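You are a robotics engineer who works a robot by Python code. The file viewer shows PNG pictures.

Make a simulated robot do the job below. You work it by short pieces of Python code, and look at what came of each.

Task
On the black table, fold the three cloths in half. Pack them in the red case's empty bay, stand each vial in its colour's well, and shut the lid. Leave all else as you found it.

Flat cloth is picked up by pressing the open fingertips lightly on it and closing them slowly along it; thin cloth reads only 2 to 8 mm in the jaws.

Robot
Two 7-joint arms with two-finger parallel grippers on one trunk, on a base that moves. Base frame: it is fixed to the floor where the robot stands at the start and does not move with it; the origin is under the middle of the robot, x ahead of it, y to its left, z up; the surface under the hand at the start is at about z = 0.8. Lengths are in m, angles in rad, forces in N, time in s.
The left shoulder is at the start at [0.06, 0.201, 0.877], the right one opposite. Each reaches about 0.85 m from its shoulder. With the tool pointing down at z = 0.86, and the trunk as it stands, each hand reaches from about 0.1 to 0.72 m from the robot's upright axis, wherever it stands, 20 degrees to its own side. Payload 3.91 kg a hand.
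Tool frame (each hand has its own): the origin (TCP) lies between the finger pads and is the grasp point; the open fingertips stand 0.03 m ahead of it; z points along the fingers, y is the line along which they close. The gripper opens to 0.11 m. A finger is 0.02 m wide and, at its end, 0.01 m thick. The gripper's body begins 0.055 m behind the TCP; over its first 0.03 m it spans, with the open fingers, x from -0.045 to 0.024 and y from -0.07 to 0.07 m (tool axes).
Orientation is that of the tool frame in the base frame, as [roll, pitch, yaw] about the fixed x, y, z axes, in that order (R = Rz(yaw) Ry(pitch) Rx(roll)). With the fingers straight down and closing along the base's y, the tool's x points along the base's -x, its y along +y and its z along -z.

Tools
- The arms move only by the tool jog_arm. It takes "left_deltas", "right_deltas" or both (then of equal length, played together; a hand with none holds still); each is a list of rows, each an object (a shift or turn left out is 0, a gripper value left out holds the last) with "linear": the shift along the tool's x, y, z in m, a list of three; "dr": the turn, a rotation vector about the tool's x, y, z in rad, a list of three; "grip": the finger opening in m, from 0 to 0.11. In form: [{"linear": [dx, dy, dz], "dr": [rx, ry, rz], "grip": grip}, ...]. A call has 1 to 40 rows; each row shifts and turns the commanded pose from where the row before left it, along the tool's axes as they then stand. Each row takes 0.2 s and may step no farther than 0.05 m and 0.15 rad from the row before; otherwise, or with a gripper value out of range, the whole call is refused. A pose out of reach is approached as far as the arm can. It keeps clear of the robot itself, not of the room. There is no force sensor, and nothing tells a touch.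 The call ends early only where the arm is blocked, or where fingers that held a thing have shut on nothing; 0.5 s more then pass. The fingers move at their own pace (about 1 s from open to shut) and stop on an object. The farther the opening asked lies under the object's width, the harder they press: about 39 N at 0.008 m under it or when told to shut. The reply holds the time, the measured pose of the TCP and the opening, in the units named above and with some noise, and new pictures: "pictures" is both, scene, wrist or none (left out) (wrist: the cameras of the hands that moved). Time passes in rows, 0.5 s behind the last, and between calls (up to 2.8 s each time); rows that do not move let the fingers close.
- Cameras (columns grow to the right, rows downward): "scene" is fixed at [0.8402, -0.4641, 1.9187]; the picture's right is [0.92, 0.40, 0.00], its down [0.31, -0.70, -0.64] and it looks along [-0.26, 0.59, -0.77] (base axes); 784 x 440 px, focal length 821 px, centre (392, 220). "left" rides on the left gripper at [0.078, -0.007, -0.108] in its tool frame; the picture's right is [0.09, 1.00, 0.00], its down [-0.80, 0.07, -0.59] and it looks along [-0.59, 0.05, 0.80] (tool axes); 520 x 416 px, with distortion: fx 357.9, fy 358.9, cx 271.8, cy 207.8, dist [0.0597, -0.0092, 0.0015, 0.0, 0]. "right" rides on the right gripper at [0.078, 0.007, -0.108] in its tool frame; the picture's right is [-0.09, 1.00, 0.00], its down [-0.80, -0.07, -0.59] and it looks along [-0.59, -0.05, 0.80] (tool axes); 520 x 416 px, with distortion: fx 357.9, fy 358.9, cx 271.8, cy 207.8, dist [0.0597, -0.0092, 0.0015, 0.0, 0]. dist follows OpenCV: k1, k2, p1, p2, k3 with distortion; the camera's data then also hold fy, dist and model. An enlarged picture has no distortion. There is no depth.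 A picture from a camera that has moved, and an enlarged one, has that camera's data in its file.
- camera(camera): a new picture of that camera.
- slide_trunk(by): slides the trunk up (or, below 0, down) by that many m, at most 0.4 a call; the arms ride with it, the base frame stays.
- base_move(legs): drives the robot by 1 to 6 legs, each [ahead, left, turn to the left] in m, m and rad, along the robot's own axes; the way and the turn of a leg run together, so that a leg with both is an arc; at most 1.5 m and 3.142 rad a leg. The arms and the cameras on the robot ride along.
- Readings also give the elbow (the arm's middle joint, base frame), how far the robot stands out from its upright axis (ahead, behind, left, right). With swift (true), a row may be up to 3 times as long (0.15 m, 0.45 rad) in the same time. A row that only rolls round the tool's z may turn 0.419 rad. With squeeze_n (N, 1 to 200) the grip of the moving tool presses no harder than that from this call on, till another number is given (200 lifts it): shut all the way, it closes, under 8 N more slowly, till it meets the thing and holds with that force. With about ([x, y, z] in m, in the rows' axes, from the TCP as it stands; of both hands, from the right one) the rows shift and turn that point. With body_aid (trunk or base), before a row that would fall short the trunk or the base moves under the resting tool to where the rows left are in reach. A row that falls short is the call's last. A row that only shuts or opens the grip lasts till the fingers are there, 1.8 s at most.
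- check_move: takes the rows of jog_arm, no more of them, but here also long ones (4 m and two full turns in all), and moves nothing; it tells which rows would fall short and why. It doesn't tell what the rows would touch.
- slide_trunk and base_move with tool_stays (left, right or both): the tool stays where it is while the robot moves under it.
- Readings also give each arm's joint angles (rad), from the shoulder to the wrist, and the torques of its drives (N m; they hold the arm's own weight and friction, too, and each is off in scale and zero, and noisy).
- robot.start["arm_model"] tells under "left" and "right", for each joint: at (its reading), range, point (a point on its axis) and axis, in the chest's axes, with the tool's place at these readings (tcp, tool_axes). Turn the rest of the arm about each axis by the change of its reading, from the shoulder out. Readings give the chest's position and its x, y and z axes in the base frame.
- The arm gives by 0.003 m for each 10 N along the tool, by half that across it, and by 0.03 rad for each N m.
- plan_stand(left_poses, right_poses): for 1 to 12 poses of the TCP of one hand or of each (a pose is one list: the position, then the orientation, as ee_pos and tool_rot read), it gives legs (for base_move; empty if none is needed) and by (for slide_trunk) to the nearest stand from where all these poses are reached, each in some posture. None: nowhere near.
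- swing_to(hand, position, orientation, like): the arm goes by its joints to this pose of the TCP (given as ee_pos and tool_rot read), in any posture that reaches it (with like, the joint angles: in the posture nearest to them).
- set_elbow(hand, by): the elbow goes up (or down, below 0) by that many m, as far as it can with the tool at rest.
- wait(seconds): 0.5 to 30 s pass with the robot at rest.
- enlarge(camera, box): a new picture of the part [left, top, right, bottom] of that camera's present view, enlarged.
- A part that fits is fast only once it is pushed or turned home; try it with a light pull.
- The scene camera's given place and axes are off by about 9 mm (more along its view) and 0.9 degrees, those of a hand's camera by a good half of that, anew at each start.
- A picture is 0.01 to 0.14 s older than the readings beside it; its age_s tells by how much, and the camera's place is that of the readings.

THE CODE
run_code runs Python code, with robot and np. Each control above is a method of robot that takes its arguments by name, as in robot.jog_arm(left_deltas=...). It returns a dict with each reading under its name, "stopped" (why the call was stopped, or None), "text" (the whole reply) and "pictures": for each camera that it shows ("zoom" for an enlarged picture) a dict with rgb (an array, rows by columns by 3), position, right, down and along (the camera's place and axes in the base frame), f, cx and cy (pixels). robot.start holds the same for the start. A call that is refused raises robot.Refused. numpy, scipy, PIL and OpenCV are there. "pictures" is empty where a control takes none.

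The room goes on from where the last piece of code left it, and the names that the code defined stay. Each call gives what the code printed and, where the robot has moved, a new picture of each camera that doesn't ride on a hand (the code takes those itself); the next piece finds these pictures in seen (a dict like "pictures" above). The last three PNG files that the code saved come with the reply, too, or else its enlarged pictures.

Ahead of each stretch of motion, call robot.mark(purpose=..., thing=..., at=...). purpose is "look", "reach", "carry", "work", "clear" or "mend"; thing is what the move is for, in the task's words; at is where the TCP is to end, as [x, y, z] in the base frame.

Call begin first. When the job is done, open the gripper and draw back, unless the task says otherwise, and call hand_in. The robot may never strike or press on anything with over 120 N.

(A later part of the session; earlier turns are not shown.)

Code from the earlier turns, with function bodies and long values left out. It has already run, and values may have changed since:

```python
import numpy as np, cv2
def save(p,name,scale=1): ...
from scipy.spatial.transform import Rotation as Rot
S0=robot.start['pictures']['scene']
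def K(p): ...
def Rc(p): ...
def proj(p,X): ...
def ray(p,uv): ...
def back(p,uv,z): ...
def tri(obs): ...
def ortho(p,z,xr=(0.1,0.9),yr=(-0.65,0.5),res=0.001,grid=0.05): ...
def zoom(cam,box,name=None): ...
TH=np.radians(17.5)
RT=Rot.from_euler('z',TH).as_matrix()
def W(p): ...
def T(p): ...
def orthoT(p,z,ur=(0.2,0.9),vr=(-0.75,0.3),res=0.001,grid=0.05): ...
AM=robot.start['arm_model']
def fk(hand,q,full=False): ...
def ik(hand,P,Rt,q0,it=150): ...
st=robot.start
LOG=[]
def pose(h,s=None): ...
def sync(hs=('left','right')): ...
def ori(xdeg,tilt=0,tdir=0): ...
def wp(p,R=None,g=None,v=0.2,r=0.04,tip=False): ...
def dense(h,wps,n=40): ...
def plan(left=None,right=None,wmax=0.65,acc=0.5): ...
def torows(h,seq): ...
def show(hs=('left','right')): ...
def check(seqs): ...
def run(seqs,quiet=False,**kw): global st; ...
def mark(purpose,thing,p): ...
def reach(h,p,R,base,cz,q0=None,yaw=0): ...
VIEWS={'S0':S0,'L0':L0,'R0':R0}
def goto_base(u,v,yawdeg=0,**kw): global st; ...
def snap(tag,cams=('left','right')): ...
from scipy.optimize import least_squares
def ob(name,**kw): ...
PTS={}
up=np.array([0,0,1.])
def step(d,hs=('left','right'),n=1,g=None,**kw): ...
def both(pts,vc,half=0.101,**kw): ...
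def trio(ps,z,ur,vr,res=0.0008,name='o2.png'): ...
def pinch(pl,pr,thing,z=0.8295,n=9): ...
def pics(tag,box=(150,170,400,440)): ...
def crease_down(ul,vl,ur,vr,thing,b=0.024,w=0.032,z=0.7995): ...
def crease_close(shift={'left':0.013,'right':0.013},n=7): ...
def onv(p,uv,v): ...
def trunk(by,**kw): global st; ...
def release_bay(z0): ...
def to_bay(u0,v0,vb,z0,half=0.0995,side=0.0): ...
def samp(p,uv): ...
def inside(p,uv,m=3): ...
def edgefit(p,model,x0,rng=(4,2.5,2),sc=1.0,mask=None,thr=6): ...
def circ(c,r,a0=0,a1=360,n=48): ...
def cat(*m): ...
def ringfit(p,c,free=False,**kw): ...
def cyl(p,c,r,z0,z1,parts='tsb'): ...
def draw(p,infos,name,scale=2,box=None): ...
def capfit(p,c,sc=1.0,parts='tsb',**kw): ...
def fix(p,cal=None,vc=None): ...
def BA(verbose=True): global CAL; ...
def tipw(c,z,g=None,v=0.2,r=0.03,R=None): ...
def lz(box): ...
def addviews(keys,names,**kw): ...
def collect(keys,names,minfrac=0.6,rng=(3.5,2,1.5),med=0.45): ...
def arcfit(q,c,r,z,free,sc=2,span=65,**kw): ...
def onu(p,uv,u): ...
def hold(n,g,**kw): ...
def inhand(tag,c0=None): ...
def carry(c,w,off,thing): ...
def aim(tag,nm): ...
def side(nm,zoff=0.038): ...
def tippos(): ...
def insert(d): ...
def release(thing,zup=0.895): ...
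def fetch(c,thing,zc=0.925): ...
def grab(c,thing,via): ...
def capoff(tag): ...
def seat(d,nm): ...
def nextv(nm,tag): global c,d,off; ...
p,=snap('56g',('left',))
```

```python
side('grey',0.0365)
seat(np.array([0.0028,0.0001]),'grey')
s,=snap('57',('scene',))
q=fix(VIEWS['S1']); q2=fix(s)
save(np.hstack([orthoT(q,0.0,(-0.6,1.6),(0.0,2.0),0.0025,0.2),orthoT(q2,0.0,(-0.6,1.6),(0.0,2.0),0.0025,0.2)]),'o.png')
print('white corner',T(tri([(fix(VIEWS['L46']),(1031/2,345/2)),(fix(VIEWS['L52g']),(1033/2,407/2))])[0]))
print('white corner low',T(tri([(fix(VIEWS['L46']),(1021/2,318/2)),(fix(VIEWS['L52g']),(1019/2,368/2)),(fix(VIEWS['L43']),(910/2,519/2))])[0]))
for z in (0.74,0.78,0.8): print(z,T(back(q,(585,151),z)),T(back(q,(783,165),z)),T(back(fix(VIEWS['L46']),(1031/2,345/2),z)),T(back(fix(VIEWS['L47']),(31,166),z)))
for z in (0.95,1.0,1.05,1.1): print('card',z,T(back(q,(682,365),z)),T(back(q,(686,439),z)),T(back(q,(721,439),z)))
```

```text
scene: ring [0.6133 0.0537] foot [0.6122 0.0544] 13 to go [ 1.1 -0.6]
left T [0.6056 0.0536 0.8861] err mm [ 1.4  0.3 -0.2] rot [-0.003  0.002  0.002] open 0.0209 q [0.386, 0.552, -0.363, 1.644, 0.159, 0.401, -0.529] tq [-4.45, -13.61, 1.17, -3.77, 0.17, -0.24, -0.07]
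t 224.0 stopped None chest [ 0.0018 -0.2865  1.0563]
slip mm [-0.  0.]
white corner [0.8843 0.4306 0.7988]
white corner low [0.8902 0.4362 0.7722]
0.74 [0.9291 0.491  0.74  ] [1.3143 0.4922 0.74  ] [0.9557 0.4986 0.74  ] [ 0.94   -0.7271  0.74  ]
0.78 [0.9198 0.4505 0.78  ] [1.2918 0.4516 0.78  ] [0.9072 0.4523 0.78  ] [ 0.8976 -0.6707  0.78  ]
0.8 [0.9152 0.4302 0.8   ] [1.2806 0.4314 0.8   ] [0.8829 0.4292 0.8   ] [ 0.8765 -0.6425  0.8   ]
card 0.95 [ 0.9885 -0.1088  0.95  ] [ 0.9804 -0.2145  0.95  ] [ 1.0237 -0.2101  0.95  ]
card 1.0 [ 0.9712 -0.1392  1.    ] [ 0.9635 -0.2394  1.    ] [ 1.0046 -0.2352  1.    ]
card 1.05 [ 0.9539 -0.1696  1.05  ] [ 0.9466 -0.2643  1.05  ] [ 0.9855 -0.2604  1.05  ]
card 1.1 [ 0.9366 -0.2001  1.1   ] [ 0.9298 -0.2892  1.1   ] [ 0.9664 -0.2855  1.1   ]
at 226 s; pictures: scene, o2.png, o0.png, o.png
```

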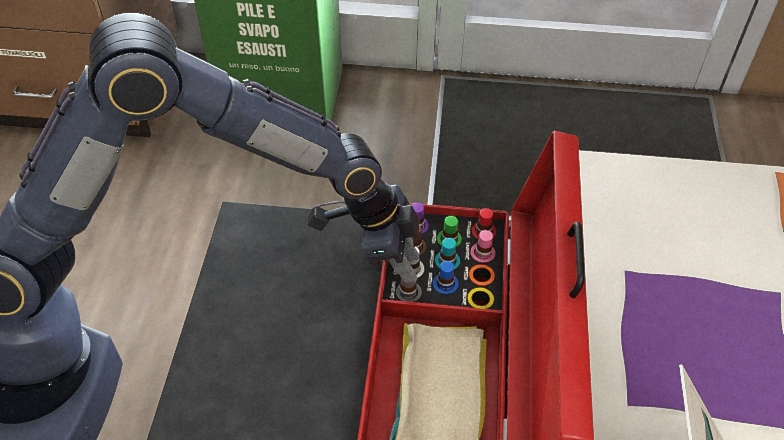

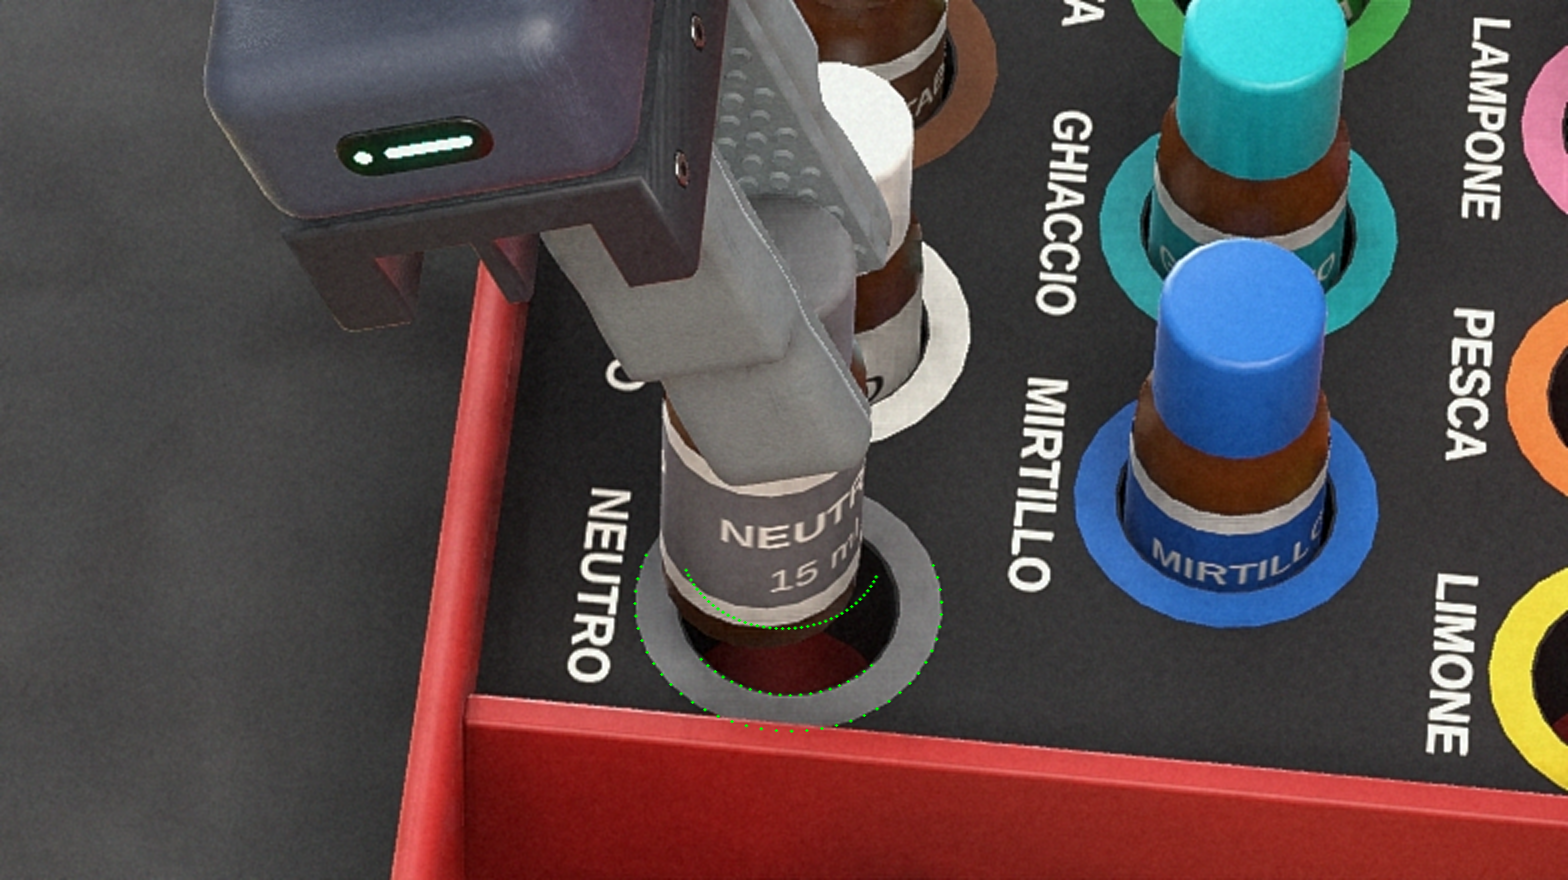

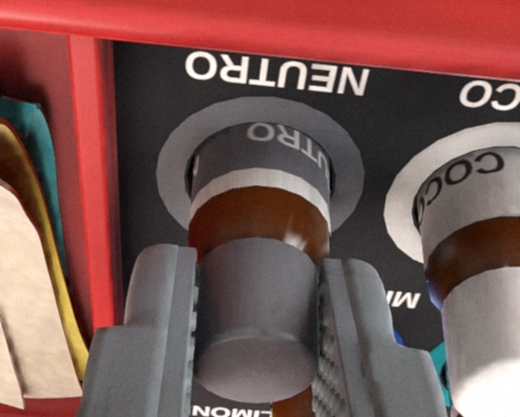

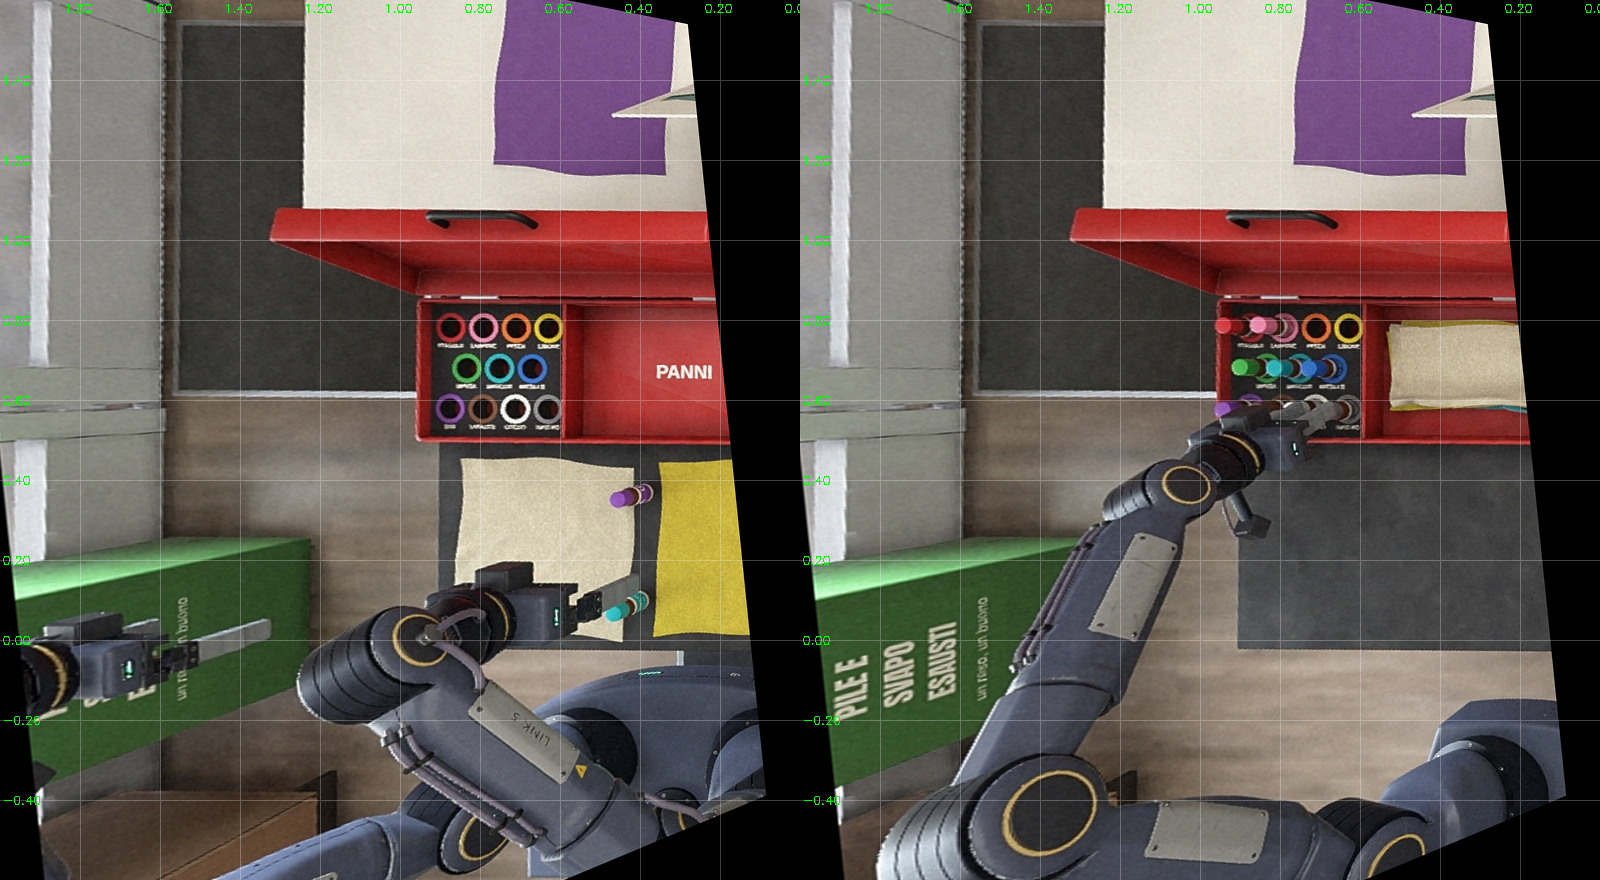

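```python
print('mat corner',T(back(fix(VIEWS['L1']),(945/2,147/2),0.0)),'leg',T(back(fix(VIEWS['L1']),(597/2,292/2),0.0)))
# hand model in tool frame
def boxpts(lo,hi,n=4):
    g=np.stack(np.meshgrid(*[np.linspace(a,b,n) for a,b in zip(lo,hi)],indexing='ij'),-1).reshape(-1,3)
    return g[np.any((np.abs(g-lo)<1e-9)|(np.abs(g-hi)<1e-9),1)]
def handpts(g,hand='left'):
    s=1 if hand=='left' else -1
    P=[boxpts([-0.024,-0.07,-0.115],[0.024,0.07,-0.055],5),boxpts([-0.045,-0.022,-0.112],[-0.024,0.022,-0.06],3)]
    for k in (1,-1):
        P.append(boxpts([-0.01,min(k*g/2,k*(g/2+0.01)),0.01],[0.01,max(k*g/2,k*(g/2+0.01)),0.03],2)); P.append(boxpts([-0.011,min(k*g/2,k*(g/2+0.017)),-0.055],[0.011,max(k*g/2,k*(g/2+0.017)),0.01],3))
    cr=np.array([0.09*s,1,0]); cd=np.array([-0.8,0.07*s,-0.59]); ca=np.array([-0.59,0.05*s,0.8])
    P.append(np.array([0.078,-0.007*s,-0.108])+boxpts([-0.016,-0.016,-0.028],[0.016,0.016,0.002],2)@np.array([cr,cd,ca]))
    return np.vstack(P)
z=zoom('scene',(270,140,500,320)); q=fix(z); P,R=pose('left')
ch=np.array(st['chest position']); CA=np.array(st['chest axes']).T
_,_,pts,axs=fk('left',st['left_joint angles'],True); pw=ch+pts@CA.T
draw(q,[proj(q,P+handpts(0.031)@R.T),proj(q,pw)],'o.png',2)
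print(T(pw),T(st['left_elbow']))
# lid geometry
Zh=zoom('scene',(545,205,615,310),'z.png')
```

```text
mat corner [0.6126 0.9261 0.    ] leg [0.9146 0.3998 0.    ]
[[ 0.1015 -0.1651  0.9043]
 [ 0.118  -0.1123  1.0554]
 [ 0.1742 -0.0841  1.135 ]
 [ 0.3054 -0.0183  1.3206]
 [ 0.3765  0.0046  1.2544]
 [ 0.5276  0.0535  1.1137]
 [ 0.5539  0.0534  1.0488]] [ 0.3055 -0.0187  1.32  ]
at 226 s; pictures: o.png, z.png
```

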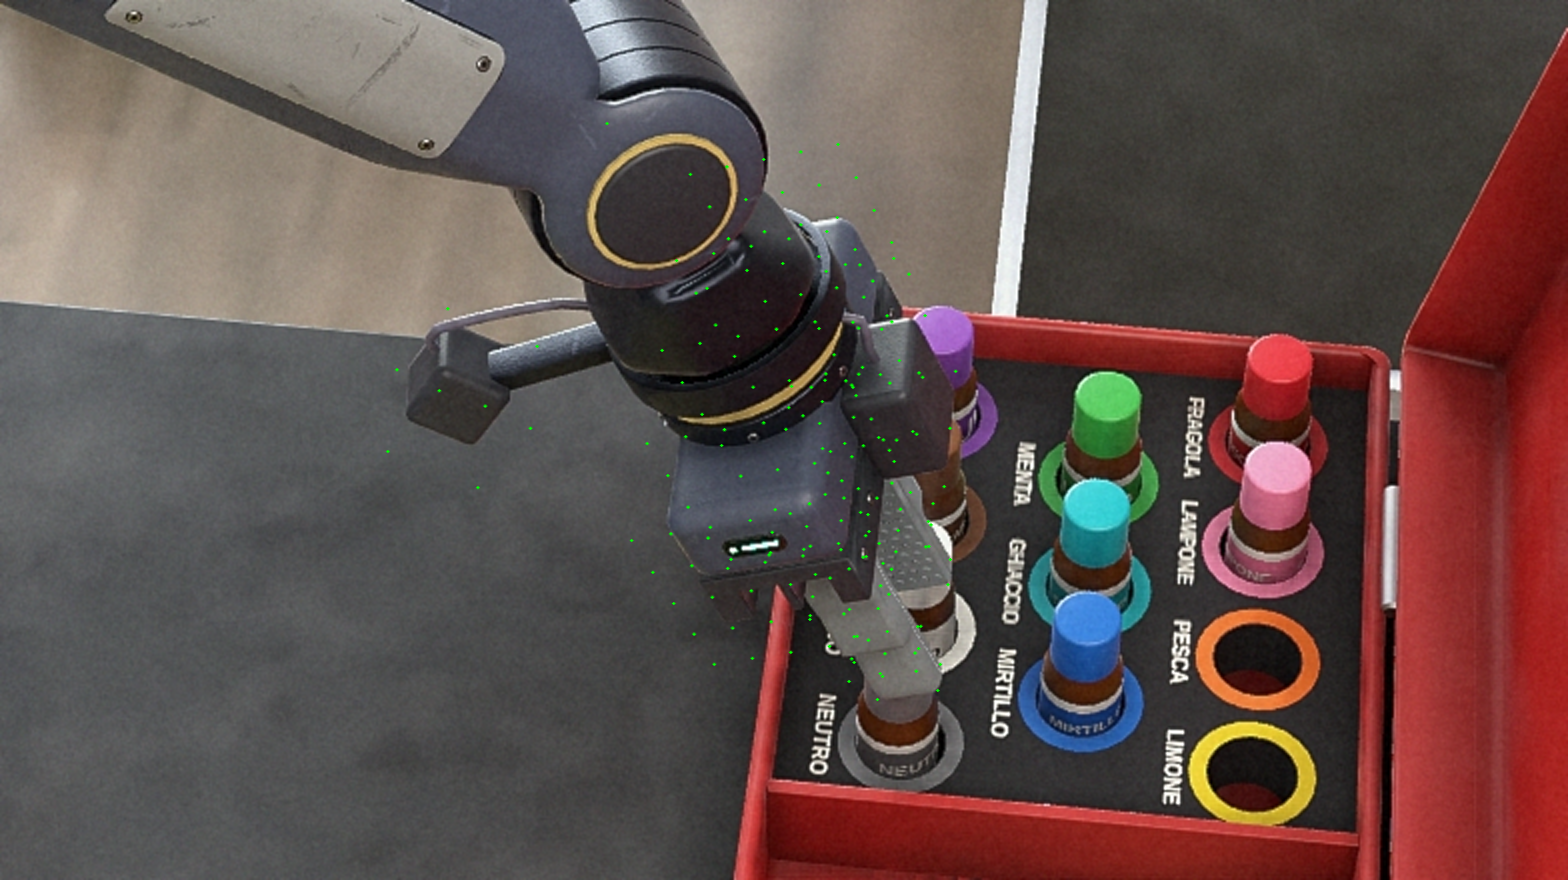

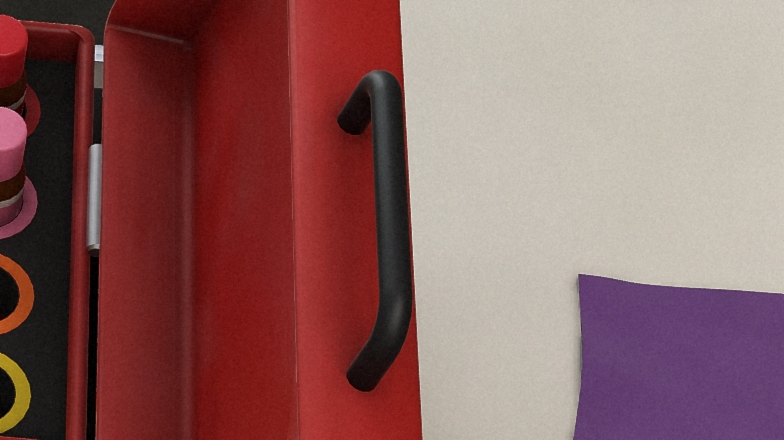

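```python
S0f=fix(S0); Zhf=fix(Zh)
for uv in [(1108,263),(1157,272),(1026,418)]: print('lid',onv(S0f,np.array(uv)/2,0.221))
print('hinge',T(tri([(fix(VIEWS['L46']),(507/2,227/2)),(fix(VIEWS['L52g']),(255/2,265/2)),(Zhf,(93,245))])[0]),T(tri([(fix(VIEWS['L46']),(625/2,236/2)),(fix(VIEWS['L52g']),(434/2,280/2)),(Zhf,(96,147))])[0]))
HG=np.array([0.7695,0,0.8515]); LA=np.radians(102.3)
def lidframe(a):   # columns: along the lid from hinge, v, lid's outward normal
    return np.array([[-np.cos(a),0,np.sin(a)],[0,1,0],[np.sin(a),0,np.cos(a)]])
def sdbox(X,lo,hi):
    lo=np.array(lo); hi=np.array(hi); d=np.maximum(lo-X,X-hi); return np.linalg.norm(np.maximum(d,0),axis=1)+np.minimum(d.max(1),0)
def obstacles(X,a=LA,caps=True):
    Y=(X-HG)@lidframe(a); o={}
    o['lid']=np.min([sdbox(Y,[0.002,-0.273,0.033],[0.202,0.223,0.040]),sdbox(Y,[0.196,-0.273,0],[0.202,0.223,0.04]),sdbox(Y,[0.002,-0.273,0],[0.008,0.223,0.04]),sdbox(Y,[0.002,0.216,0],[0.202,0.223,0.04]),sdbox(Y,[0.002,-0.273,0],[0.202,-0.266,0.04])],0)
    o['handle']=sdbox(Y,[0.2,-0.088,0.012],[0.24,0.04,0.028])
    o['case']=sdbox(X,[0.567,-0.273,0.8],[0.768,0.223,0.85])
    o['table']=np.minimum(sdbox(X,[0.26,-0.655,0.77],[0.86,0.238,0.8]),sdbox(X,[0.878,-0.65,0.77],[1.6,0.432,0.802]))
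    o['card']=sdbox(X,[0.9,-0.6,0.8],[1.15,-0.12,1.15])
    if caps:
        ws=[PTS['w_'+n] for n in FILLED]; 
        o['caps']=np.min([np.maximum(np.linalg.norm(X[:,:2]-w[:2],axis=1)-0.0125,X[:,2]-0.876) for w in ws],0)
    return o
FILLED=['purple','teal','green','blue','red','pink','brown','white','grey']
def chestof(base):  # base=(u,v,yawdeg,cz) -> world position, rotation
    return W([base[0],base[1],base[3]]),RT@Rot.from_euler('z',base[2],degrees=True).as_matrix()
def clearance(h,q,base,g,a=LA,skip=()):
    c,Rb=chestof(base); P,R,pts,axs=fk(h,q,True); f=lambda X:T(c+np.atleast_2d(X)@Rb.T)
    hp=f(P+handpts(g,h)@R.T); out={}
    for k,d in obstacles(hp,a).items(): out['hand-'+k]=d.min()
    for nm,A,B,r in [('upper',pts[1],pts[3],0.06),('fore',pts[3],pts[5],0.052),('wrist',pts[5],P-R[:,2]*0.115,0.045)]:
        for k,d in obstacles(f(np.linspace(A,B,14)),a).items(): out[nm+'-'+k]=d.min()-r
    return {k:v for k,v in out.items() if k not in skip}
def swivel(h,q):
    _,_,pts,_=fk(h,q,True); s,e,w=pts[1],pts[3],pts[5]; n=(w-s)/np.linalg.norm(w-s); upv=up-n*n[2]; upv/=np.linalg.norm(upv); side_=np.cross(upv,n)
    return np.degrees(np.arctan2((e-s)@side_,(e-s)@upv))
def iksw(h,P,R,base,q0,sw=None):
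    c,Rb=chestof(base); Pc=Rb.T@(P-c); Rc_=Rb.T@R; rg=np.array(AM[h]['range']); q,e=ik(h,Pc,Rc_,q0)
    if sw is None: return q,e
    def r(q):
        p,M=fk(h,q); return np.r_[(p-Pc)*10,3*Rot.from_matrix(M@Rc_.T).as_rotvec(),0.1*np.radians(swivel(h,q)-sw)]
    s=least_squares(r,np.clip(q,rg[:,0]+0.03,rg[:,1]-0.03),bounds=(rg[:,0]+0.02,rg[:,1]-0.02)); return s.x,np.linalg.norm(s.fun[:6])/10
print('present swivel',swivel('left',st['left_joint angles']),swivel('left',robot.start['left_joint angles']))
PHI=40; ZT2=0.8555; FW2=0.002
def lean(az,phi=PHI): return ori(az,phi,az+180)     # hand (and camera) on the side az of the tip
def tp(c,z,az,phi=PHI):
    R=lean(az,phi); a=np.radians(az); return W([c[0]-FW2*np.cos(a),c[1]-FW2*np.sin(a),z])-R[:,2]*0.03,R
YV=np.array([0.831,0.005]); ORV=np.array([0.831,0.121])
keys=[('pickY',YV,ZT2,0),('pickO',ORV,ZT2,0),('up',[0.885,0.08],1.0,0),('top',[0.84,0.12],1.14,40),('front',[0.735,0.08],1.08,85),('placeY',PTS['w_yellow'],ZT2+0.005,95),('placeO',PTS['w_orange'],ZT2+0.005,95)]
for base in [(0.55,0.60,-90,1.056),(0.55,0.60,-90,0.98),(0.58,0.62,-100,1.02)]:
  for sw in (0,25):
    print(base,sw); q=np.array([0.1,0.7,0,1.0,-1.0,1.3,-1.0])
    for nm,c,z,az in keys:
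        q,e=iksw('left',*tp(c,z,az),base,q,sw); cl=clearance('left',q,base,0.034); print('  ',nm,np.round(q,2),round(e,4),[(k,round(v,3)) for k,v in sorted(cl.items(),key=lambda t:t[1])[:3]])
```

```text
lid [0.8142 0.221  1.0429]
lid [0.8518 0.221  1.0373]
lid [0.7742 0.221  0.8583]
hinge [0.7683 0.1102 0.8517] [0.7693 0.1598 0.8503]
present swivel 4.106720925229832 33.98734061775136
(0.55, 0.6, -90, 1.056) 0
   pickY [ 0.24  1.06 -0.37  0.91  0.64  1.42 -2.19] 0.0 [('hand-lid', np.float64(0.008)), ('wrist-lid', np.float64(0.04)), ('hand-table', np.float64(0.049))]
   pickO [ 0.21  0.79 -0.44  1.49  0.65  1.21 -2.45] 0.0 [('hand-lid', np.float64(0.008)), ('wrist-lid', np.float64(0.04)), ('hand-table', np.float64(0.049))]
   up [ 0.2   0.69 -0.48  1.09  0.58  1.63 -2.21] 0.0 [('hand-lid', np.float64(0.03)), ('hand-handle', np.float64(0.051)), ('wrist-handle', np.float64(0.093))]
   top [-0.83  0.3  -1.42  1.55  0.72  1.32 -1.6 ] 0.0 [('hand-handle', np.float64(0.084)), ('hand-lid', np.float64(0.086)), ('wrist-lid', np.float64(0.174))]
   front [-1.31  0.36 -1.32  1.92  0.12  0.44 -0.17] 0.0 [('hand-lid', np.float64(0.056)), ('hand-handle', np.float64(0.076)), ('wrist-lid', np.float64(0.113))]
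   placeY [-0.49  0.77 -0.51  2.03  0.47 -0.28 -0.31] 0.0 [('hand-case', np.float64(0.004)), ('hand-caps', np.float64(0.01)), ('hand-lid', np.float64(0.015))]
   placeO [-0.55  0.72 -0.54  2.2   0.38 -0.37 -0.19] 0.0 [('hand-case', np.float64(0.004)), ('hand-lid', np.float64(0.005)), ('hand-caps', np.float64(0.01))]
(0.55, 0.6, -90, 1.056) 25
   pickY [ 0.45  1.04  0.13  0.91  0.22  1.33 -2.01] 0.0 [('hand-lid', np.float64(0.008)), ('wrist-lid', np.float64(0.04)), ('hand-table', np.float64(0.049))]
   pickO [ 0.61  0.75  0.19  1.49  0.21  1.08 -2.14] 0.0 [('hand-lid', np.float64(0.008)), ('wrist-lid', np.float64(0.04)), ('hand-table', np.float64(0.049))]
   up [ 0.54  0.66  0.17  1.09  0.21  1.54 -1.99] 0.0 [('hand-lid', np.float64(0.03)), ('hand-handle', np.float64(0.051)), ('wrist-handle', np.float64(0.093))]
   top [ 0.51  0.09  0.23  1.55  0.32  1.16 -1.31] 0.0 [('hand-handle', np.float64(0.084)), ('hand-lid', np.float64(0.086)), ('wrist-lid', np.float64(0.174))]
   front [-0.07  0.14  0.18  1.92 -0.77  0.56  0.58] 0.0 [('hand-lid', np.float64(0.056)), ('hand-handle', np.float64(0.076)), ('wrist-lid', np.float64(0.113))]
   placeY [ 0.03  0.7   0.14  2.03 -2.19  0.54  2.09] 0.0 [('hand-case', np.float64(0.004)), ('hand-caps', np.float64(0.01)), ('hand-lid', np.float64(0.015))]
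   placeO [ 0.03  0.65  0.15  2.2  -2.3   0.62  2.24] 0.0 [('hand-case', np.float64(0.004)), ('hand-lid', np.float64(0.005)), ('hand-caps', np.float64(0.01))]
(0.55, 0.6, -90, 0.98) 0
   pickY [ 0.18  0.95 -0.4   0.9   0.63  1.53 -2.11] 0.0 [('hand-lid', np.float64(0.008)), ('fore-lid', np.float64(0.035)), ('wrist-lid', np.float64(0.04))]
   pickO [ 0.1   0.65 -0.52  1.47  0.62  1.34 -2.35] 0.0 [('hand-lid', np.float64(0.008)), ('wrist-lid', np.float64(0.04)), ('hand-table', np.float64(0.049))]
   up [ 0.15  0.64 -0.51  0.96  0.6   1.79 -2.1 ] 0.0 [('hand-lid', np.float64(0.03)), ('hand-handle', np.float64(0.051)), ('wrist-handle', np.float64(0.093))]
   top [-0.9   0.3  -1.49  1.33  0.69  1.5  -1.44] 0.0 [('hand-handle', np.float64(0.084)), ('hand-lid', np.float64(0.086)), ('wrist-lid', np.float64(0.174))]
   front [-1.51  0.35 -1.51  1.74  0.08  0.69 -0.12] 0.0 [('hand-lid', np.float64(0.056)), ('hand-handle', np.float64(0.076)), ('wrist-lid', np.float64(0.113))]
   placeY [-0.68  0.59 -0.65  2.02  1.44 -0.13 -1.29] 0.0 [('hand-case', np.float64(0.004)), ('hand-caps', np.float64(0.01)), ('hand-lid', np.float64(0.015))]
   placeO [-0.8   0.53 -0.74  2.18  1.03 -0.16 -0.86] 0.0 [('hand-case', np.float64(0.004)), ('hand-lid', np.float64(0.005)), ('hand-caps', np.float64(0.01))]
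(0.55, 0.6, -90, 0.98) 25
   pickY [ 0.41  0.92  0.13  0.9   0.23  1.44 -1.93] 0.0 [('hand-lid', np.float64(0.008)), ('wrist-lid', np.float64(0.04)), ('hand-table', np.float64(0.049))]
   pickO [ 0.57  0.61  0.2   1.47  0.22  1.22 -2.06] 0.0 [('hand-lid', np.float64(0.008)), ('wrist-lid', np.float64(0.04)), ('hand-table', np.float64(0.049))]
   up [ 0.48  0.6   0.14  0.96  0.25  1.71 -1.9 ] 0.0 [('hand-lid', np.float64(0.03)), ('hand-handle', np.float64(0.051)), ('wrist-handle', np.float64(0.093))]
   top [ 0.03  0.08 -0.21  1.33  0.32  1.37 -1.2 ] 0.0 [('hand-handle', np.float64(0.084)), ('hand-lid', np.float64(0.086)), ('wrist-lid', np.float64(0.174))]
   front [-0.46  0.08 -0.17  1.74 -0.57  0.77  0.38] 0.0 [('hand-lid', np.float64(0.056)), ('hand-handle', np.float64(0.076)), ('wrist-lid', np.float64(0.113))]
   placeY [-0.01  0.51  0.18  2.02  1.41 -0.51 -1.47] 0.0 [('hand-case', np.float64(0.004)), ('hand-caps', np.float64(0.01)), ('hand-lid', np.float64(0.015))]
   placeO [-0.    0.42  0.21  2.18  1.3  -0.53 -1.33] 0.0 [('hand-case', np.float64(0.004)), ('hand-lid', np.float64(0.005)), ('hand-caps', np.float64(0.01))]
(0.58, 0.62, -100, 1.02) 0
   pickY [ 0.34  0.89 -0.38  1.04  0.65  1.4  -2.19] 0.0 [('hand-lid', np.float64(0.008)), ('wrist-lid', np.float64(0.04)), ('hand-table', np.float64(0.049))]
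   pickO [ 0.29  0.63 -0.48  1.58  0.65  1.23 -2.42] 0.0 [('hand-lid', np.float64(0.008)), ('wrist-lid', np.float64(0.04)), ('hand-table', np.float64(0.049))]
   up [ 0.29  0.55 -0.52  1.16  0.59  1.65 -2.18] 0.0 [('hand-lid', np.float64(0.03)), ('hand-handle', np.float64(0.051)), ('wrist-handle', np.float64(0.093))]
   top [ 2.03 -0.27  1.3   1.52  0.7   1.38 -1.52] 0.0 [('hand-handle', np.float64(0.084)), ('hand-lid', np.float64(0.086)), ('wrist-lid', np.float64(0.174))]
   front [ 1.6  -0.35  1.49  1.88  0.03  0.55 -0.04] 0.0 [('hand-lid', np.float64(0.056)), ('hand-handle', np.float64(0.076)), ('wrist-lid', np.float64(0.113))]
   placeY [ 2.23 -1.04  1.9   2.08 -1.07 -0.38  1.59] 0.0008 [('hand-case', np.float64(0.005)), ('hand-caps', np.float64(0.01)), ('hand-lid', np.float64(0.015))]
   placeO [ 2.23 -0.82  2.04  2.24 -0.49 -0.26  0.9 ] 0.0003 [('hand-case', np.float64(0.004)), ('hand-lid', np.float64(0.005)), ('hand-caps', np.float64(0.01))]
(0.58, 0.62, -100, 1.02) 25
   pickY [ 0.61  0.87  0.17  1.04  0.23  1.31 -1.98] 0.0 [('hand-lid', np.float64(0.008)), ('wrist-lid', np.float64(0.04)), ('hand-table', np.float64(0.049))]
   pickO [ 0.8   0.6   0.27  1.58  0.22  1.09 -2.1 ] 0.0 [('hand-lid', np.float64(0.008)), ('wrist-lid', np.float64(0.04)), ('hand-table', np.float64(0.049))]
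   up [ 0.73  0.52  0.24  1.16  0.23  1.55 -1.95] 0.0 [('hand-lid', np.float64(0.03)), ('hand-handle', np.float64(0.051)), ('wrist-handle', np.float64(0.093))]
   top [ 0.07 -0.03 -0.33  1.52  0.32  1.23 -1.24] 0.0 [('hand-handle', np.float64(0.084)), ('hand-lid', np.float64(0.086)), ('wrist-lid', np.float64(0.174))]
   front [-0.51  0.02 -0.34  1.88 -0.71  0.68  0.56] 0.0 [('hand-lid', np.float64(0.056)), ('hand-handle', np.float64(0.076)), ('wrist-lid', np.float64(0.113))]
   placeY [ 0.13  0.55  0.17  2.08  1.15 -0.56 -1.17] 0.0 [('hand-case', np.float64(0.004)), ('hand-caps', np.float64(0.01)), ('hand-lid', np.float64(0.015))]
   placeO [ 0.13  0.48  0.19  2.24  1.05 -0.61 -1.03] 0.0 [('hand-case', np.float64(0.004)), ('hand-lid', np.float64(0.005)), ('hand-caps', np.float64(0.01))]
at 226 s; pictures: none, as the robot has not moved
```

```python
fmt=lambda cl,n=4:[(k,round(float(v),3)) for k,v in sorted(cl.items(),key=lambda t:t[1])[:n]]
for base in [(0.55,0.60,-90,1.056),(0.55,0.59,-90,1.0)]:
  for az in (135,150,165,180):
    print(base,az); q=np.array([0.4,1.0,0.1,0.9,0.25,1.35,-2.0])
    keys=[('pickY',YV,ZT2,0),('up',[0.885,0.06],1.0,0),('top',[0.84,0.09],1.14,0.3*az),('top2',[0.76,0.09],1.15,0.6*az),('front',[0.725,0.06],1.05,0.9*az),('placeY',PTS['w_yellow'],ZT2+0.005,az),('placeO',PTS['w_orange'],ZT2+0.005,az)]
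    for nm,c,z,a in keys:
        q,e=iksw('left',*tp(c,z,a),base,q,20); 
        if nm=='placeO': FILLED.append('yellow')
        cl=clearance('left',q,base,0.031)
        if nm=='placeO': FILLED.remove('yellow')
        if az==180 or nm[:3] in('pla','fro'): print('  ',nm,np.round(q,2),round(e,4),fmt(cl,3))
```

```text
(0.55, 0.6, -90, 1.056) 135
   front [-0.42  0.41 -0.01  1.79 -1.15  0.96  1.57] 0.0 [('hand-lid', 0.061), ('hand-handle', 0.077), ('wrist-lid', 0.131)]
   placeY [-0.28  0.87  0.02  1.8  -1.52  0.93  2.26] 0.0 [('hand-case', 0.004), ('hand-caps', 0.018), ('hand-lid', 0.02)]
   placeO [-0.31  0.81  0.03  1.97 -1.57  0.94  2.4 ] 0.0 [('hand-caps', 0.001), ('hand-case', 0.004), ('hand-lid', 0.02)]
(0.55, 0.6, -90, 1.056) 150
   front [-0.44  0.5   0.01  1.68 -1.12  1.15  1.74] 0.0 [('hand-lid', 0.063), ('hand-handle', 0.081), ('wrist-lid', 0.144)]
   placeY [-0.3   0.94  0.02  1.65 -1.32  1.08  2.31] 0.0 [('hand-case', 0.004), ('hand-caps', 0.018), ('hand-lid', 0.024)]
   placeO [-0.33  0.88  0.03  1.82 -1.35  1.08  2.43] 0.0 [('hand-caps', -0.004), ('hand-case', 0.004), ('hand-lid', 0.023)]
(0.55, 0.6, -90, 1.056) 165
   front [-0.45  0.6   0.02  1.55 -1.07  1.33  1.89] 0.0 [('hand-lid', 0.066), ('hand-handle', 0.086), ('wrist-lid', 0.155)]
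   placeY [-0.31  1.02  0.02  1.48 -1.15  1.24  2.36] 0.0 [('hand-case', 0.004), ('hand-caps', 0.018), ('hand-lid', 0.029)]
   placeO [-0.34  0.95  0.03  1.67 -1.17  1.21  2.48] 0.0 [('hand-caps', -0.0), ('hand-case', 0.004), ('hand-lid', 0.028)]
(0.55, 0.6, -90, 1.056) 180
   pickY [ 0.41  1.03  0.03  0.91  0.3   1.34 -2.05] 0.0 [('hand-lid', 0.008), ('wrist-lid', 0.04), ('hand-table', 0.049)]
   up [ 0.45  0.72  0.04  0.99  0.29  1.58 -2.01] 0.0 [('hand-lid', 0.03), ('hand-handle', 0.05), ('wrist-handle', 0.088)]
   top [-0.29  0.1  -0.56  1.58  0.33  0.99 -1.1 ] 0.0 [('hand-handle', 0.068), ('hand-lid', 0.085), ('wrist-lid', 0.17)]
   top2 [-0.9   0.13 -0.56  1.76 -0.82  0.92  0.95] 0.0 [('hand-handle', 0.099), ('hand-lid', 0.099), ('wrist-lid', 0.182)]
   front [-0.45  0.69  0.03  1.4  -1.01  1.5   2.01] 0.0 [('hand-lid', 0.07), ('hand-handle', 0.091), ('wrist-lid', 0.162)]
   placeY [-0.3   1.1   0.02  1.3  -1.01  1.39  2.43] 0.0 [('hand-case', 0.004), ('hand-caps', 0.018), ('hand-lid', 0.035)]
   placeO [-0.32  1.01  0.02  1.5  -1.01  1.34  2.55] 0.0 [('hand-case', 0.004), ('hand-caps', 0.005), ('hand-lid', 0.034)]
(0.55, 0.59, -90, 1.0) 135
   front [ 2.21 -0.38  2.55  1.71 -0.84  0.93  1.31] 0.0001 [('hand-lid', 0.061), ('hand-handle', 0.077), ('wrist-lid', 0.131)]
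   placeY [ 2.23 -0.9   2.36  1.83 -0.8   0.53  1.8 ] 0.0003 [('hand-case', 0.004), ('hand-caps', 0.018), ('hand-lid', 0.02)]
   placeO [ 2.23 -0.78  2.48  1.99 -1.06  0.59  2.06] 0.0002 [('hand-caps', 0.0), ('hand-case', 0.004), ('hand-lid', 0.02)]
(0.55, 0.59, -90, 1.0) 150
   front [ 2.21 -0.48  2.55  1.61 -0.8   1.09  1.48] 0.0001 [('hand-lid', 0.063), ('hand-handle', 0.081), ('wrist-lid', 0.144)]
   placeY [ 2.23 -0.99  2.34  1.68 -0.57  0.73  1.82] 0.0003 [('hand-case', 0.004), ('hand-caps', 0.018), ('hand-lid', 0.024)]
   placeO [ 2.23 -0.86  2.47  1.85 -0.8   0.77  2.05] 0.0002 [('hand-caps', -0.004), ('hand-case', 0.004), ('hand-lid', 0.024)]
(0.55, 0.59, -90, 1.0) 165
   front [-0.51  0.52  0.01  1.48 -1.02  1.43  1.78] 0.0 [('hand-lid', 0.066), ('hand-handle', 0.086), ('wrist-lid', 0.155)]
   placeY [-0.35  0.89  0.03  1.52 -1.1   1.31  2.29] 0.0 [('hand-case', 0.004), ('hand-caps', 0.018), ('hand-lid', 0.029)]
   placeO [-0.38  0.81  0.04  1.7  -1.1   1.28  2.4 ] 0.0 [('hand-caps', -0.0), ('hand-case', 0.004), ('hand-lid', 0.028)]
(0.55, 0.59, -90, 1.0) 180
   pickY [ 0.38  0.91  0.03  0.97  0.31  1.4  -2.01] 0.0 [('hand-lid', 0.008), ('wrist-lid', 0.04), ('hand-table', 0.049)]
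   up [ 0.42  0.64  0.02  0.95  0.31  1.69 -1.96] 0.0 [('hand-lid', 0.03), ('hand-handle', 0.05), ('wrist-handle', 0.088)]
   top [-0.83  0.09 -1.09  1.45  0.32  1.14 -1.03] 0.0 [('hand-handle', 0.068), ('hand-lid', 0.085), ('wrist-lid', 0.17)]
   top2 [-1.29  0.12 -0.92  1.63 -0.73  1.06  0.83] 0.0 [('hand-handle', 0.099), ('hand-lid', 0.099), ('wrist-lid', 0.182)]
   front [-0.5   0.62  0.01  1.33 -0.98  1.6   1.92] 0.0 [('hand-lid', 0.07), ('hand-handle', 0.091), ('wrist-lid', 0.162)]
   placeY [-0.34  0.98  0.03  1.34 -0.98  1.46  2.38] 0.0 [('hand-case', 0.004), ('hand-caps', 0.018), ('hand-lid', 0.035)]
   placeO [-0.36  0.89  0.03  1.54 -0.97  1.42  2.49] 0.0 [('hand-case', 0.004), ('hand-caps', 0.005), ('hand-lid', 0.034)]
at 226 s; pictures: none, as the robot has not moved
```

```python
def legs_for(poses):
    x,y,hd=st['robot x, y, heading']; p=np.array([x,y]); out=[]; tr=[]
    for u,v,yw in poses:
        tgt=W([u,v,0])[:2]; dth=TH+np.radians(yw)-hd; d=tgt-p; a=hd+dth/2; k=np.sinc(dth/2/np.pi)
        leg=[float((d[0]*np.cos(a)+d[1]*np.sin(a))/k),float((-d[0]*np.sin(a)+d[1]*np.cos(a))/k),float(dth)]; out.append(leg)
        for s in np.linspace(0,1,25):
            aa=hd+dth*s/2; kk=np.sinc(dth*s/2/np.pi)*s
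            tr.append(np.r_[T(np.r_[p+kk*np.array([leg[0]*np.cos(aa)-leg[1]*np.sin(aa),leg[0]*np.sin(aa)+leg[1]*np.cos(aa)]),0])[:2],hd+dth*s-TH])
        p=tgt; hd+=dth
    return out,np.array(tr)
def rrect(X,lo,hi,r): 
    d=np.maximum(np.array(lo)+r-X,X-(np.array(hi)-r)); return np.linalg.norm(np.maximum(d,0),axis=1)+np.minimum(d.max(1),0)-r
edge=np.array([[0.26,v] for v in np.arange(-0.65,0.24,0.01)]+[[u,0.238] for u in np.arange(0.26,0.86,0.01)]+[[0.88,v] for v in np.arange(0.24,0.435,0.01)]+[[u,0.432] for u in np.arange(0.88,1.3,0.01)])
legpts=np.array([[0.27,0.228],[0.31,0.228],[0.27,0.19],[0.85,0.228],[0.81,0.228],[0.895,0.42],[0.895,0.38],[0.935,0.42]])
room=np.array([[u,1.22] for u in np.arange(-0.15,0.26,0.02)]+[[u,1.15] for u in np.arange(-0.9,-0.32,0.02)])
def basecheck(tr):
    for t in tr[::6]:
        c,s=np.cos(t[2]),np.sin(t[2]); f=lambda X:(X-t[:2])@np.array([[c,-s],[s,c]])
        print(np.round([t[0],t[1],np.degrees(t[2])],2),'chest',round(rrect(f(edge),[-0.2,-0.28],[0.187,0.28],0.09).min(),3),'legs',round(rrect(f(legpts),[-0.29,-0.265],[0.28,0.265],0.08).min(),3),'room',round(rrect(f(room),[-0.29,-0.265],[0.28,0.265],0.05).min(),3))
STAND=(0.55,0.61,-90)
legs,tr=legs_for([(-0.15,0.16,-12),(0.22,0.66,-88),STAND]); print(legs); basecheck(tr)
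```

```text
[[-0.25671092533628354, 0.39374429582627934, 0.09199310885968809], [-0.15640768987391998, 0.6515571102776003, -1.3264502315156903], [0.05575450947147999, 0.32909382677733356, -0.03490658503988664]]
[ -0.    -0.29 -17.27] chest 0.022 legs 0.27 room 1.119
[ -0.03  -0.17 -15.95] chest 0.059 legs 0.168 room 1.006
[ -0.07  -0.06 -14.64] chest 0.099 legs 0.078 room 0.895
[ -0.11   0.05 -13.32] chest 0.141 legs 0.062 room 0.786
[ -0.15   0.16 -12.  ] chest 0.198 legs 0.117 room 0.68
[ -0.13   0.3  -27.83] chest 0.19 legs 0.11 room 0.504
[ -0.07   0.45 -46.83] chest 0.192 legs 0.113 room 0.397
[  0.05   0.57 -65.83] chest 0.206 legs 0.126 room 0.29
[  0.19   0.65 -84.83] chest 0.231 legs 0.149 room 0.271
[  0.28   0.65 -88.33] chest 0.227 legs 0.144 room 0.278
[  0.36   0.64 -88.83] chest 0.213 legs 0.131 room 0.292
[  0.44   0.63 -89.33] chest 0.178 legs 0.118 room 0.304
[  0.52   0.61 -89.83] chest 0.098 legs 0.107 room 0.32
at 226 s; pictures: none, as the robot has not moved
```

```python
def rebase(P,R,frm):   # pose given for a stand 'frm' -> the same pose relative to the base as it stands now
    x,y,hd=st['robot x, y, heading']; M=Rot.from_euler('z',hd-TH-np.radians(frm[2])).as_matrix()
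    return np.array([x,y,0])+M@(P-W([frm[0],frm[1],0])),M@R
Pt,Rt=rebase(*tp([0.79,0.24],1.125,0),STAND); print(T(Pt))
t=tippos()
sq=plan(left=[tipw([t[0]-0.03,t[1]-0.01],0.99,0.034,R=ori(170,18),r=0.05),dict(P=Pt,R=Rt,g=0.036,v=0.22,r=0)],wmax=0.72)
print(len(sq['left']),check(sq))
x,y,hd=st['robot x, y, heading']; bnow=(*T([x,y,0])[:2],np.degrees(hd-TH),st['chest position'][2]); q=np.array(st['left_joint angles'])
for P,R,g in sq['left'][::2]+sq['left'][-1:]:
    q,e=iksw('left',P,R,bnow,q); print(np.round(q,2),round(e,4),round(swivel('left',q)),fmt(clearance('left',q,bnow,g),2))
```

```text
[ 0.4285 -0.1498  1.148 ]
16 every row is in reach
[ 0.26  0.46 -0.47  1.62  0.12  0.54 -0.5 ] 0.0 4 [('hand-caps', 0.032), ('hand-case', 0.058)]
[ 0.1   0.31 -0.54  1.62 -0.04  0.75 -0.47] 0.0 8 [('hand-caps', 0.099), ('hand-case', 0.125)]
[ 0.15  0.2  -0.45  1.65  0.03  0.85 -0.76] 0.0001 13 [('hand-caps', 0.13), ('hand-case', 0.156)]
[ 0.18  0.12 -0.38  1.69  0.13  0.96 -1.05] 0.0 16 [('hand-caps', 0.15), ('hand-case', 0.177)]
[ 0.19  0.07 -0.34  1.7   0.21  1.09 -1.3 ] 0.0 18 [('hand-caps', 0.171), ('hand-case', 0.2)]
[ 0.18  0.05 -0.3   1.7   0.27  1.23 -1.51] 0.0002 20 [('hand-caps', 0.192), ('hand-case', 0.225)]
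[ 0.15  0.04 -0.26  1.68  0.31  1.38 -1.69] 0.0001 21 [('hand-caps', 0.213), ('upper-table', 0.234)]
[ 0.11  0.04 -0.22  1.66  0.34  1.51 -1.85] 0.0001 22 [('upper-table', 0.234), ('hand-caps', 0.248)]
[ 0.09  0.05 -0.2   1.65  0.34  1.55 -1.89] 0.0 23 [('upper-table', 0.234), ('hand-caps', 0.257)]
at 226 s; pictures: scene
```

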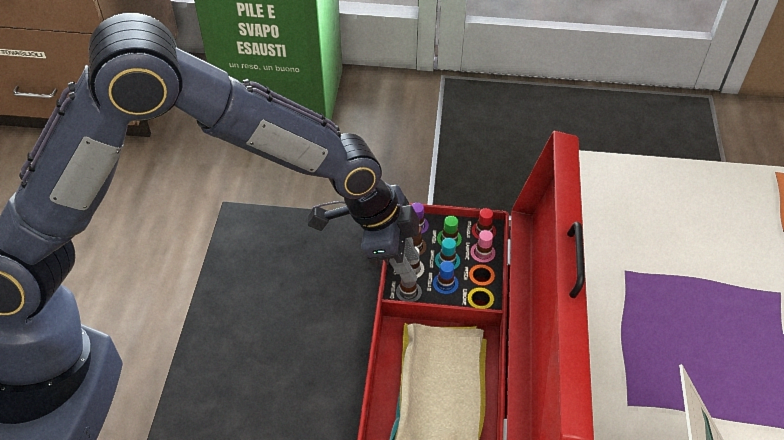

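```python
mark('reach','yellow vial',[0.848,0.005,0.878])
run(sq)
legs,tr=legs_for([(-0.15,0.16,-12),(0.22,0.66,-88),STAND])
st=robot.base_move(legs=legs); LOG.append(st); sync()
x,y,hd=st['robot x, y, heading']; print('base T',T([x,y,0]),np.degrees(hd-TH),st['stopped'],st['stands out']); show()
print(swivel('left',st['left_joint angles']))
pics('60',None)
```

```text
left T [ 0.4294 -0.1506  1.1472] err mm [ 0.8 -0.8 -0.8] rot [-0.003  0.002 -0.003] open 0.0349 q [0.106, 0.035, -0.19, 1.662, 0.34, 1.553, -1.892] tq [-2.51, -7.12, 2.02, -6.1, 0.8, 0.29, -0.06]
t 229.3 stopped None chest [ 0.0015 -0.2867  1.0552]
base T [0.5584 0.604  0.    ] -90.49482309966689 None [0.42, 0.29, 0.45, 0.39]
left T [0.8125 0.2328 1.147 ] err mm [0. 0. 0.] rot [0. 0. 0.] open 0.0349 q [0.108, 0.035, -0.192, 1.662, 0.342, 1.553, -1.892] tq [-2.74, -7.26, 2.22, -6.15, 0.74, 0.22, 0.01]
right T [0.3282 0.2767 1.0911] err mm [0. 0. 0.] rot [0. 0. 0.] open 0.0318 q [-0.093, -0.063, 0.12, 1.967, -0.347, 1.325, -1.253] tq [-2.3, -3.95, 2.45, -7.12, 0.07, -0.02, -0.06]
t 237.5 stopped None chest [0.5568 0.6026 1.0552]
22.984058999552797
at 238 s; pictures: scene, o.png
```

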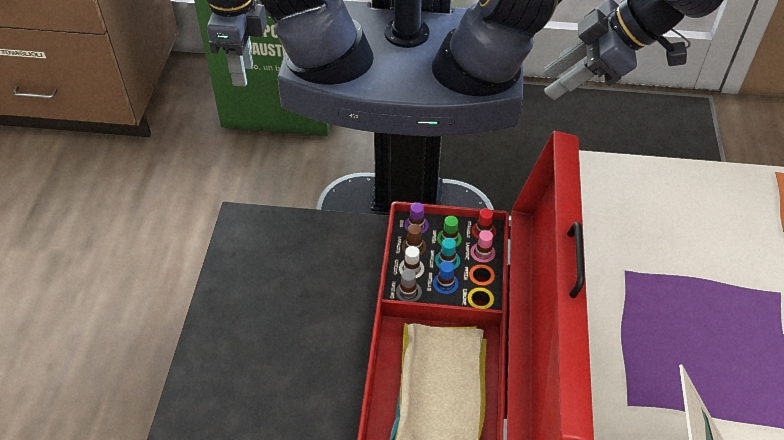

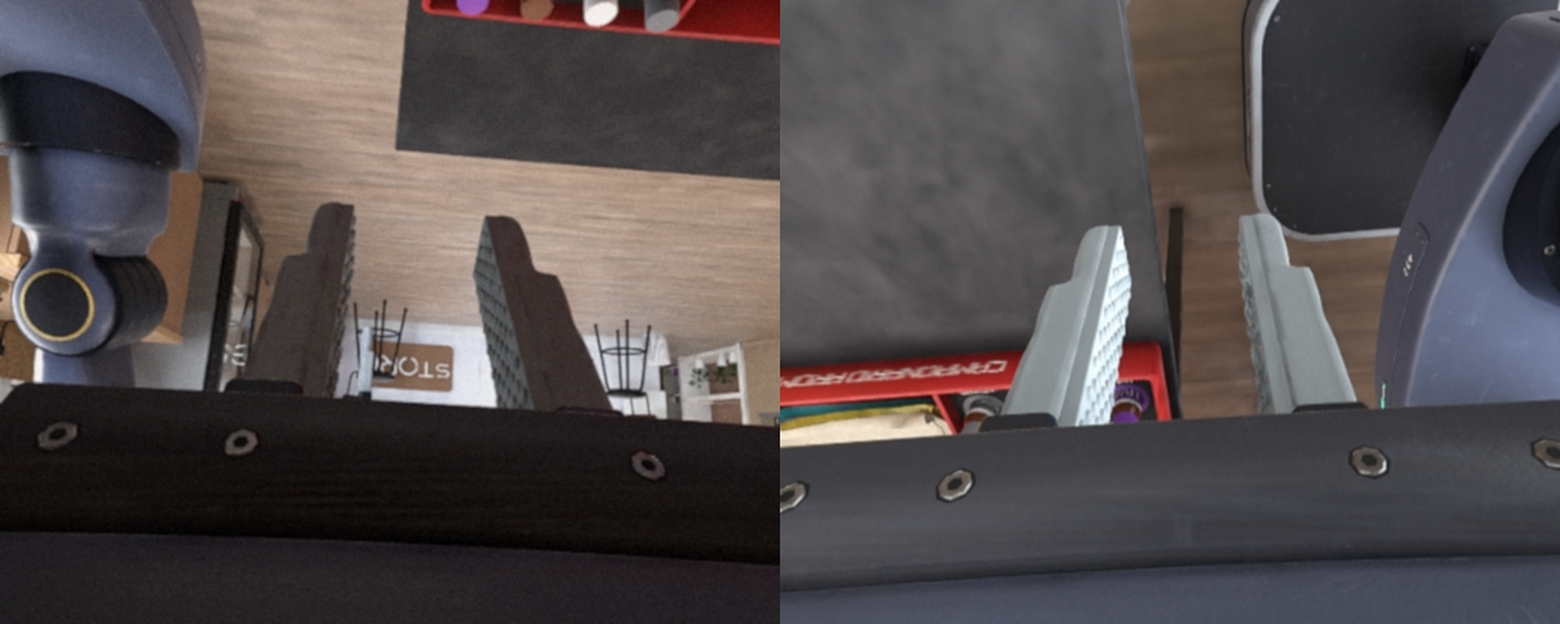

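```python
z=zoom('scene',(525,30,650,115)); q=fix(z); P,R=pose('left'); g=st['left_opening']
tipc=np.array([[sx*0.01,sy*(g/2+k),0.03] for sx in (1,-1) for sy in (1,-1) for k in (0.0007,0.0107)])
draw(q,[proj(q,P+tipc@R.T)],'o.png',2)
def basenow():
    x,y,hd=st['robot x, y, heading']; return (*T(st['chest position'])[:2],np.degrees(hd-TH),st['chest position'][2])
def sw_(c,z,az,g=None,v=0.2,r=0.03,phi=PHI):
    P,R=tp(c,z,az,phi); return dict(P=P,R=R,g=g,v=v,r=r)
def sim(sq,h='left',n=2,a=None,skip=()):
    q=np.array(st[h+'_joint angles']); b=basenow(); L_=sq[h]
    for i,(P,R,g) in enumerate(L_):
        q,e=iksw(h,P,R,b,q)
        if i%n==0 or i==len(L_)-1: print(i,np.round(T(P+R[:,2]*0.03),3),np.round(q,2),round(e,4),round(swivel(h,q)),fmt(clearance(h,q,b,max(g or 0.022,0.022),LA if a is None else a[i],skip),3))
    print(len(L_),check(sq))
sq=plan(left=[sw_([0.925,0.17],1.10,0,0.034,r=0.06),sw_([0.90,0.01],0.93,0,0.034,r=0.03),sw_([0.869,0.005],0.895,0,0.034,v=0.1)])
sim(sq)
```

```text
0 [0.81  0.225 1.121] [ 0.14  0.08 -0.22  1.61  0.35  1.58 -1.94] 0.0 21 [('hand-lid', 0.066), ('hand-handle', 0.15), ('wrist-lid', 0.153)]
2 [0.875 0.193 1.109] [ 0.24  0.24 -0.29  1.39  0.37  1.69 -2.08] 0.0001 15 [('hand-lid', 0.069), ('hand-handle', 0.132), ('wrist-lid', 0.169)]
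4 [0.917 0.145 1.073] [ 0.33  0.45 -0.31  1.17  0.42  1.73 -2.16] 0.0001 10 [('hand-lid', 0.069), ('hand-handle', 0.099), ('wrist-lid', 0.168)]
6 [0.911 0.092 1.017] [ 0.34  0.64 -0.29  1.06  0.46  1.66 -2.16] 0.0001 7 [('hand-lid', 0.054), ('hand-handle', 0.071), ('wrist-handle', 0.126)]
8 [0.903 0.04  0.962] [ 0.36  0.85 -0.27  0.87  0.5   1.63 -2.13] 0.0 6 [('hand-lid', 0.058), ('hand-handle', 0.081), ('hand-card', 0.09)]
10 [0.888 0.009 0.92 ] [ 0.36  0.99 -0.25  0.75  0.52  1.6  -2.11] 0.0001 6 [('hand-lid', 0.053), ('hand-card', 0.059), ('hand-handle', 0.076)]
12 [0.867 0.005 0.895] [ 0.33  1.01 -0.25  0.81  0.52  1.52 -2.12] 0.0 6 [('hand-lid', 0.037), ('hand-card', 0.055), ('wrist-lid', 0.068)]
13 every row is in reach
at 238 s; pictures: scene, o.png
```

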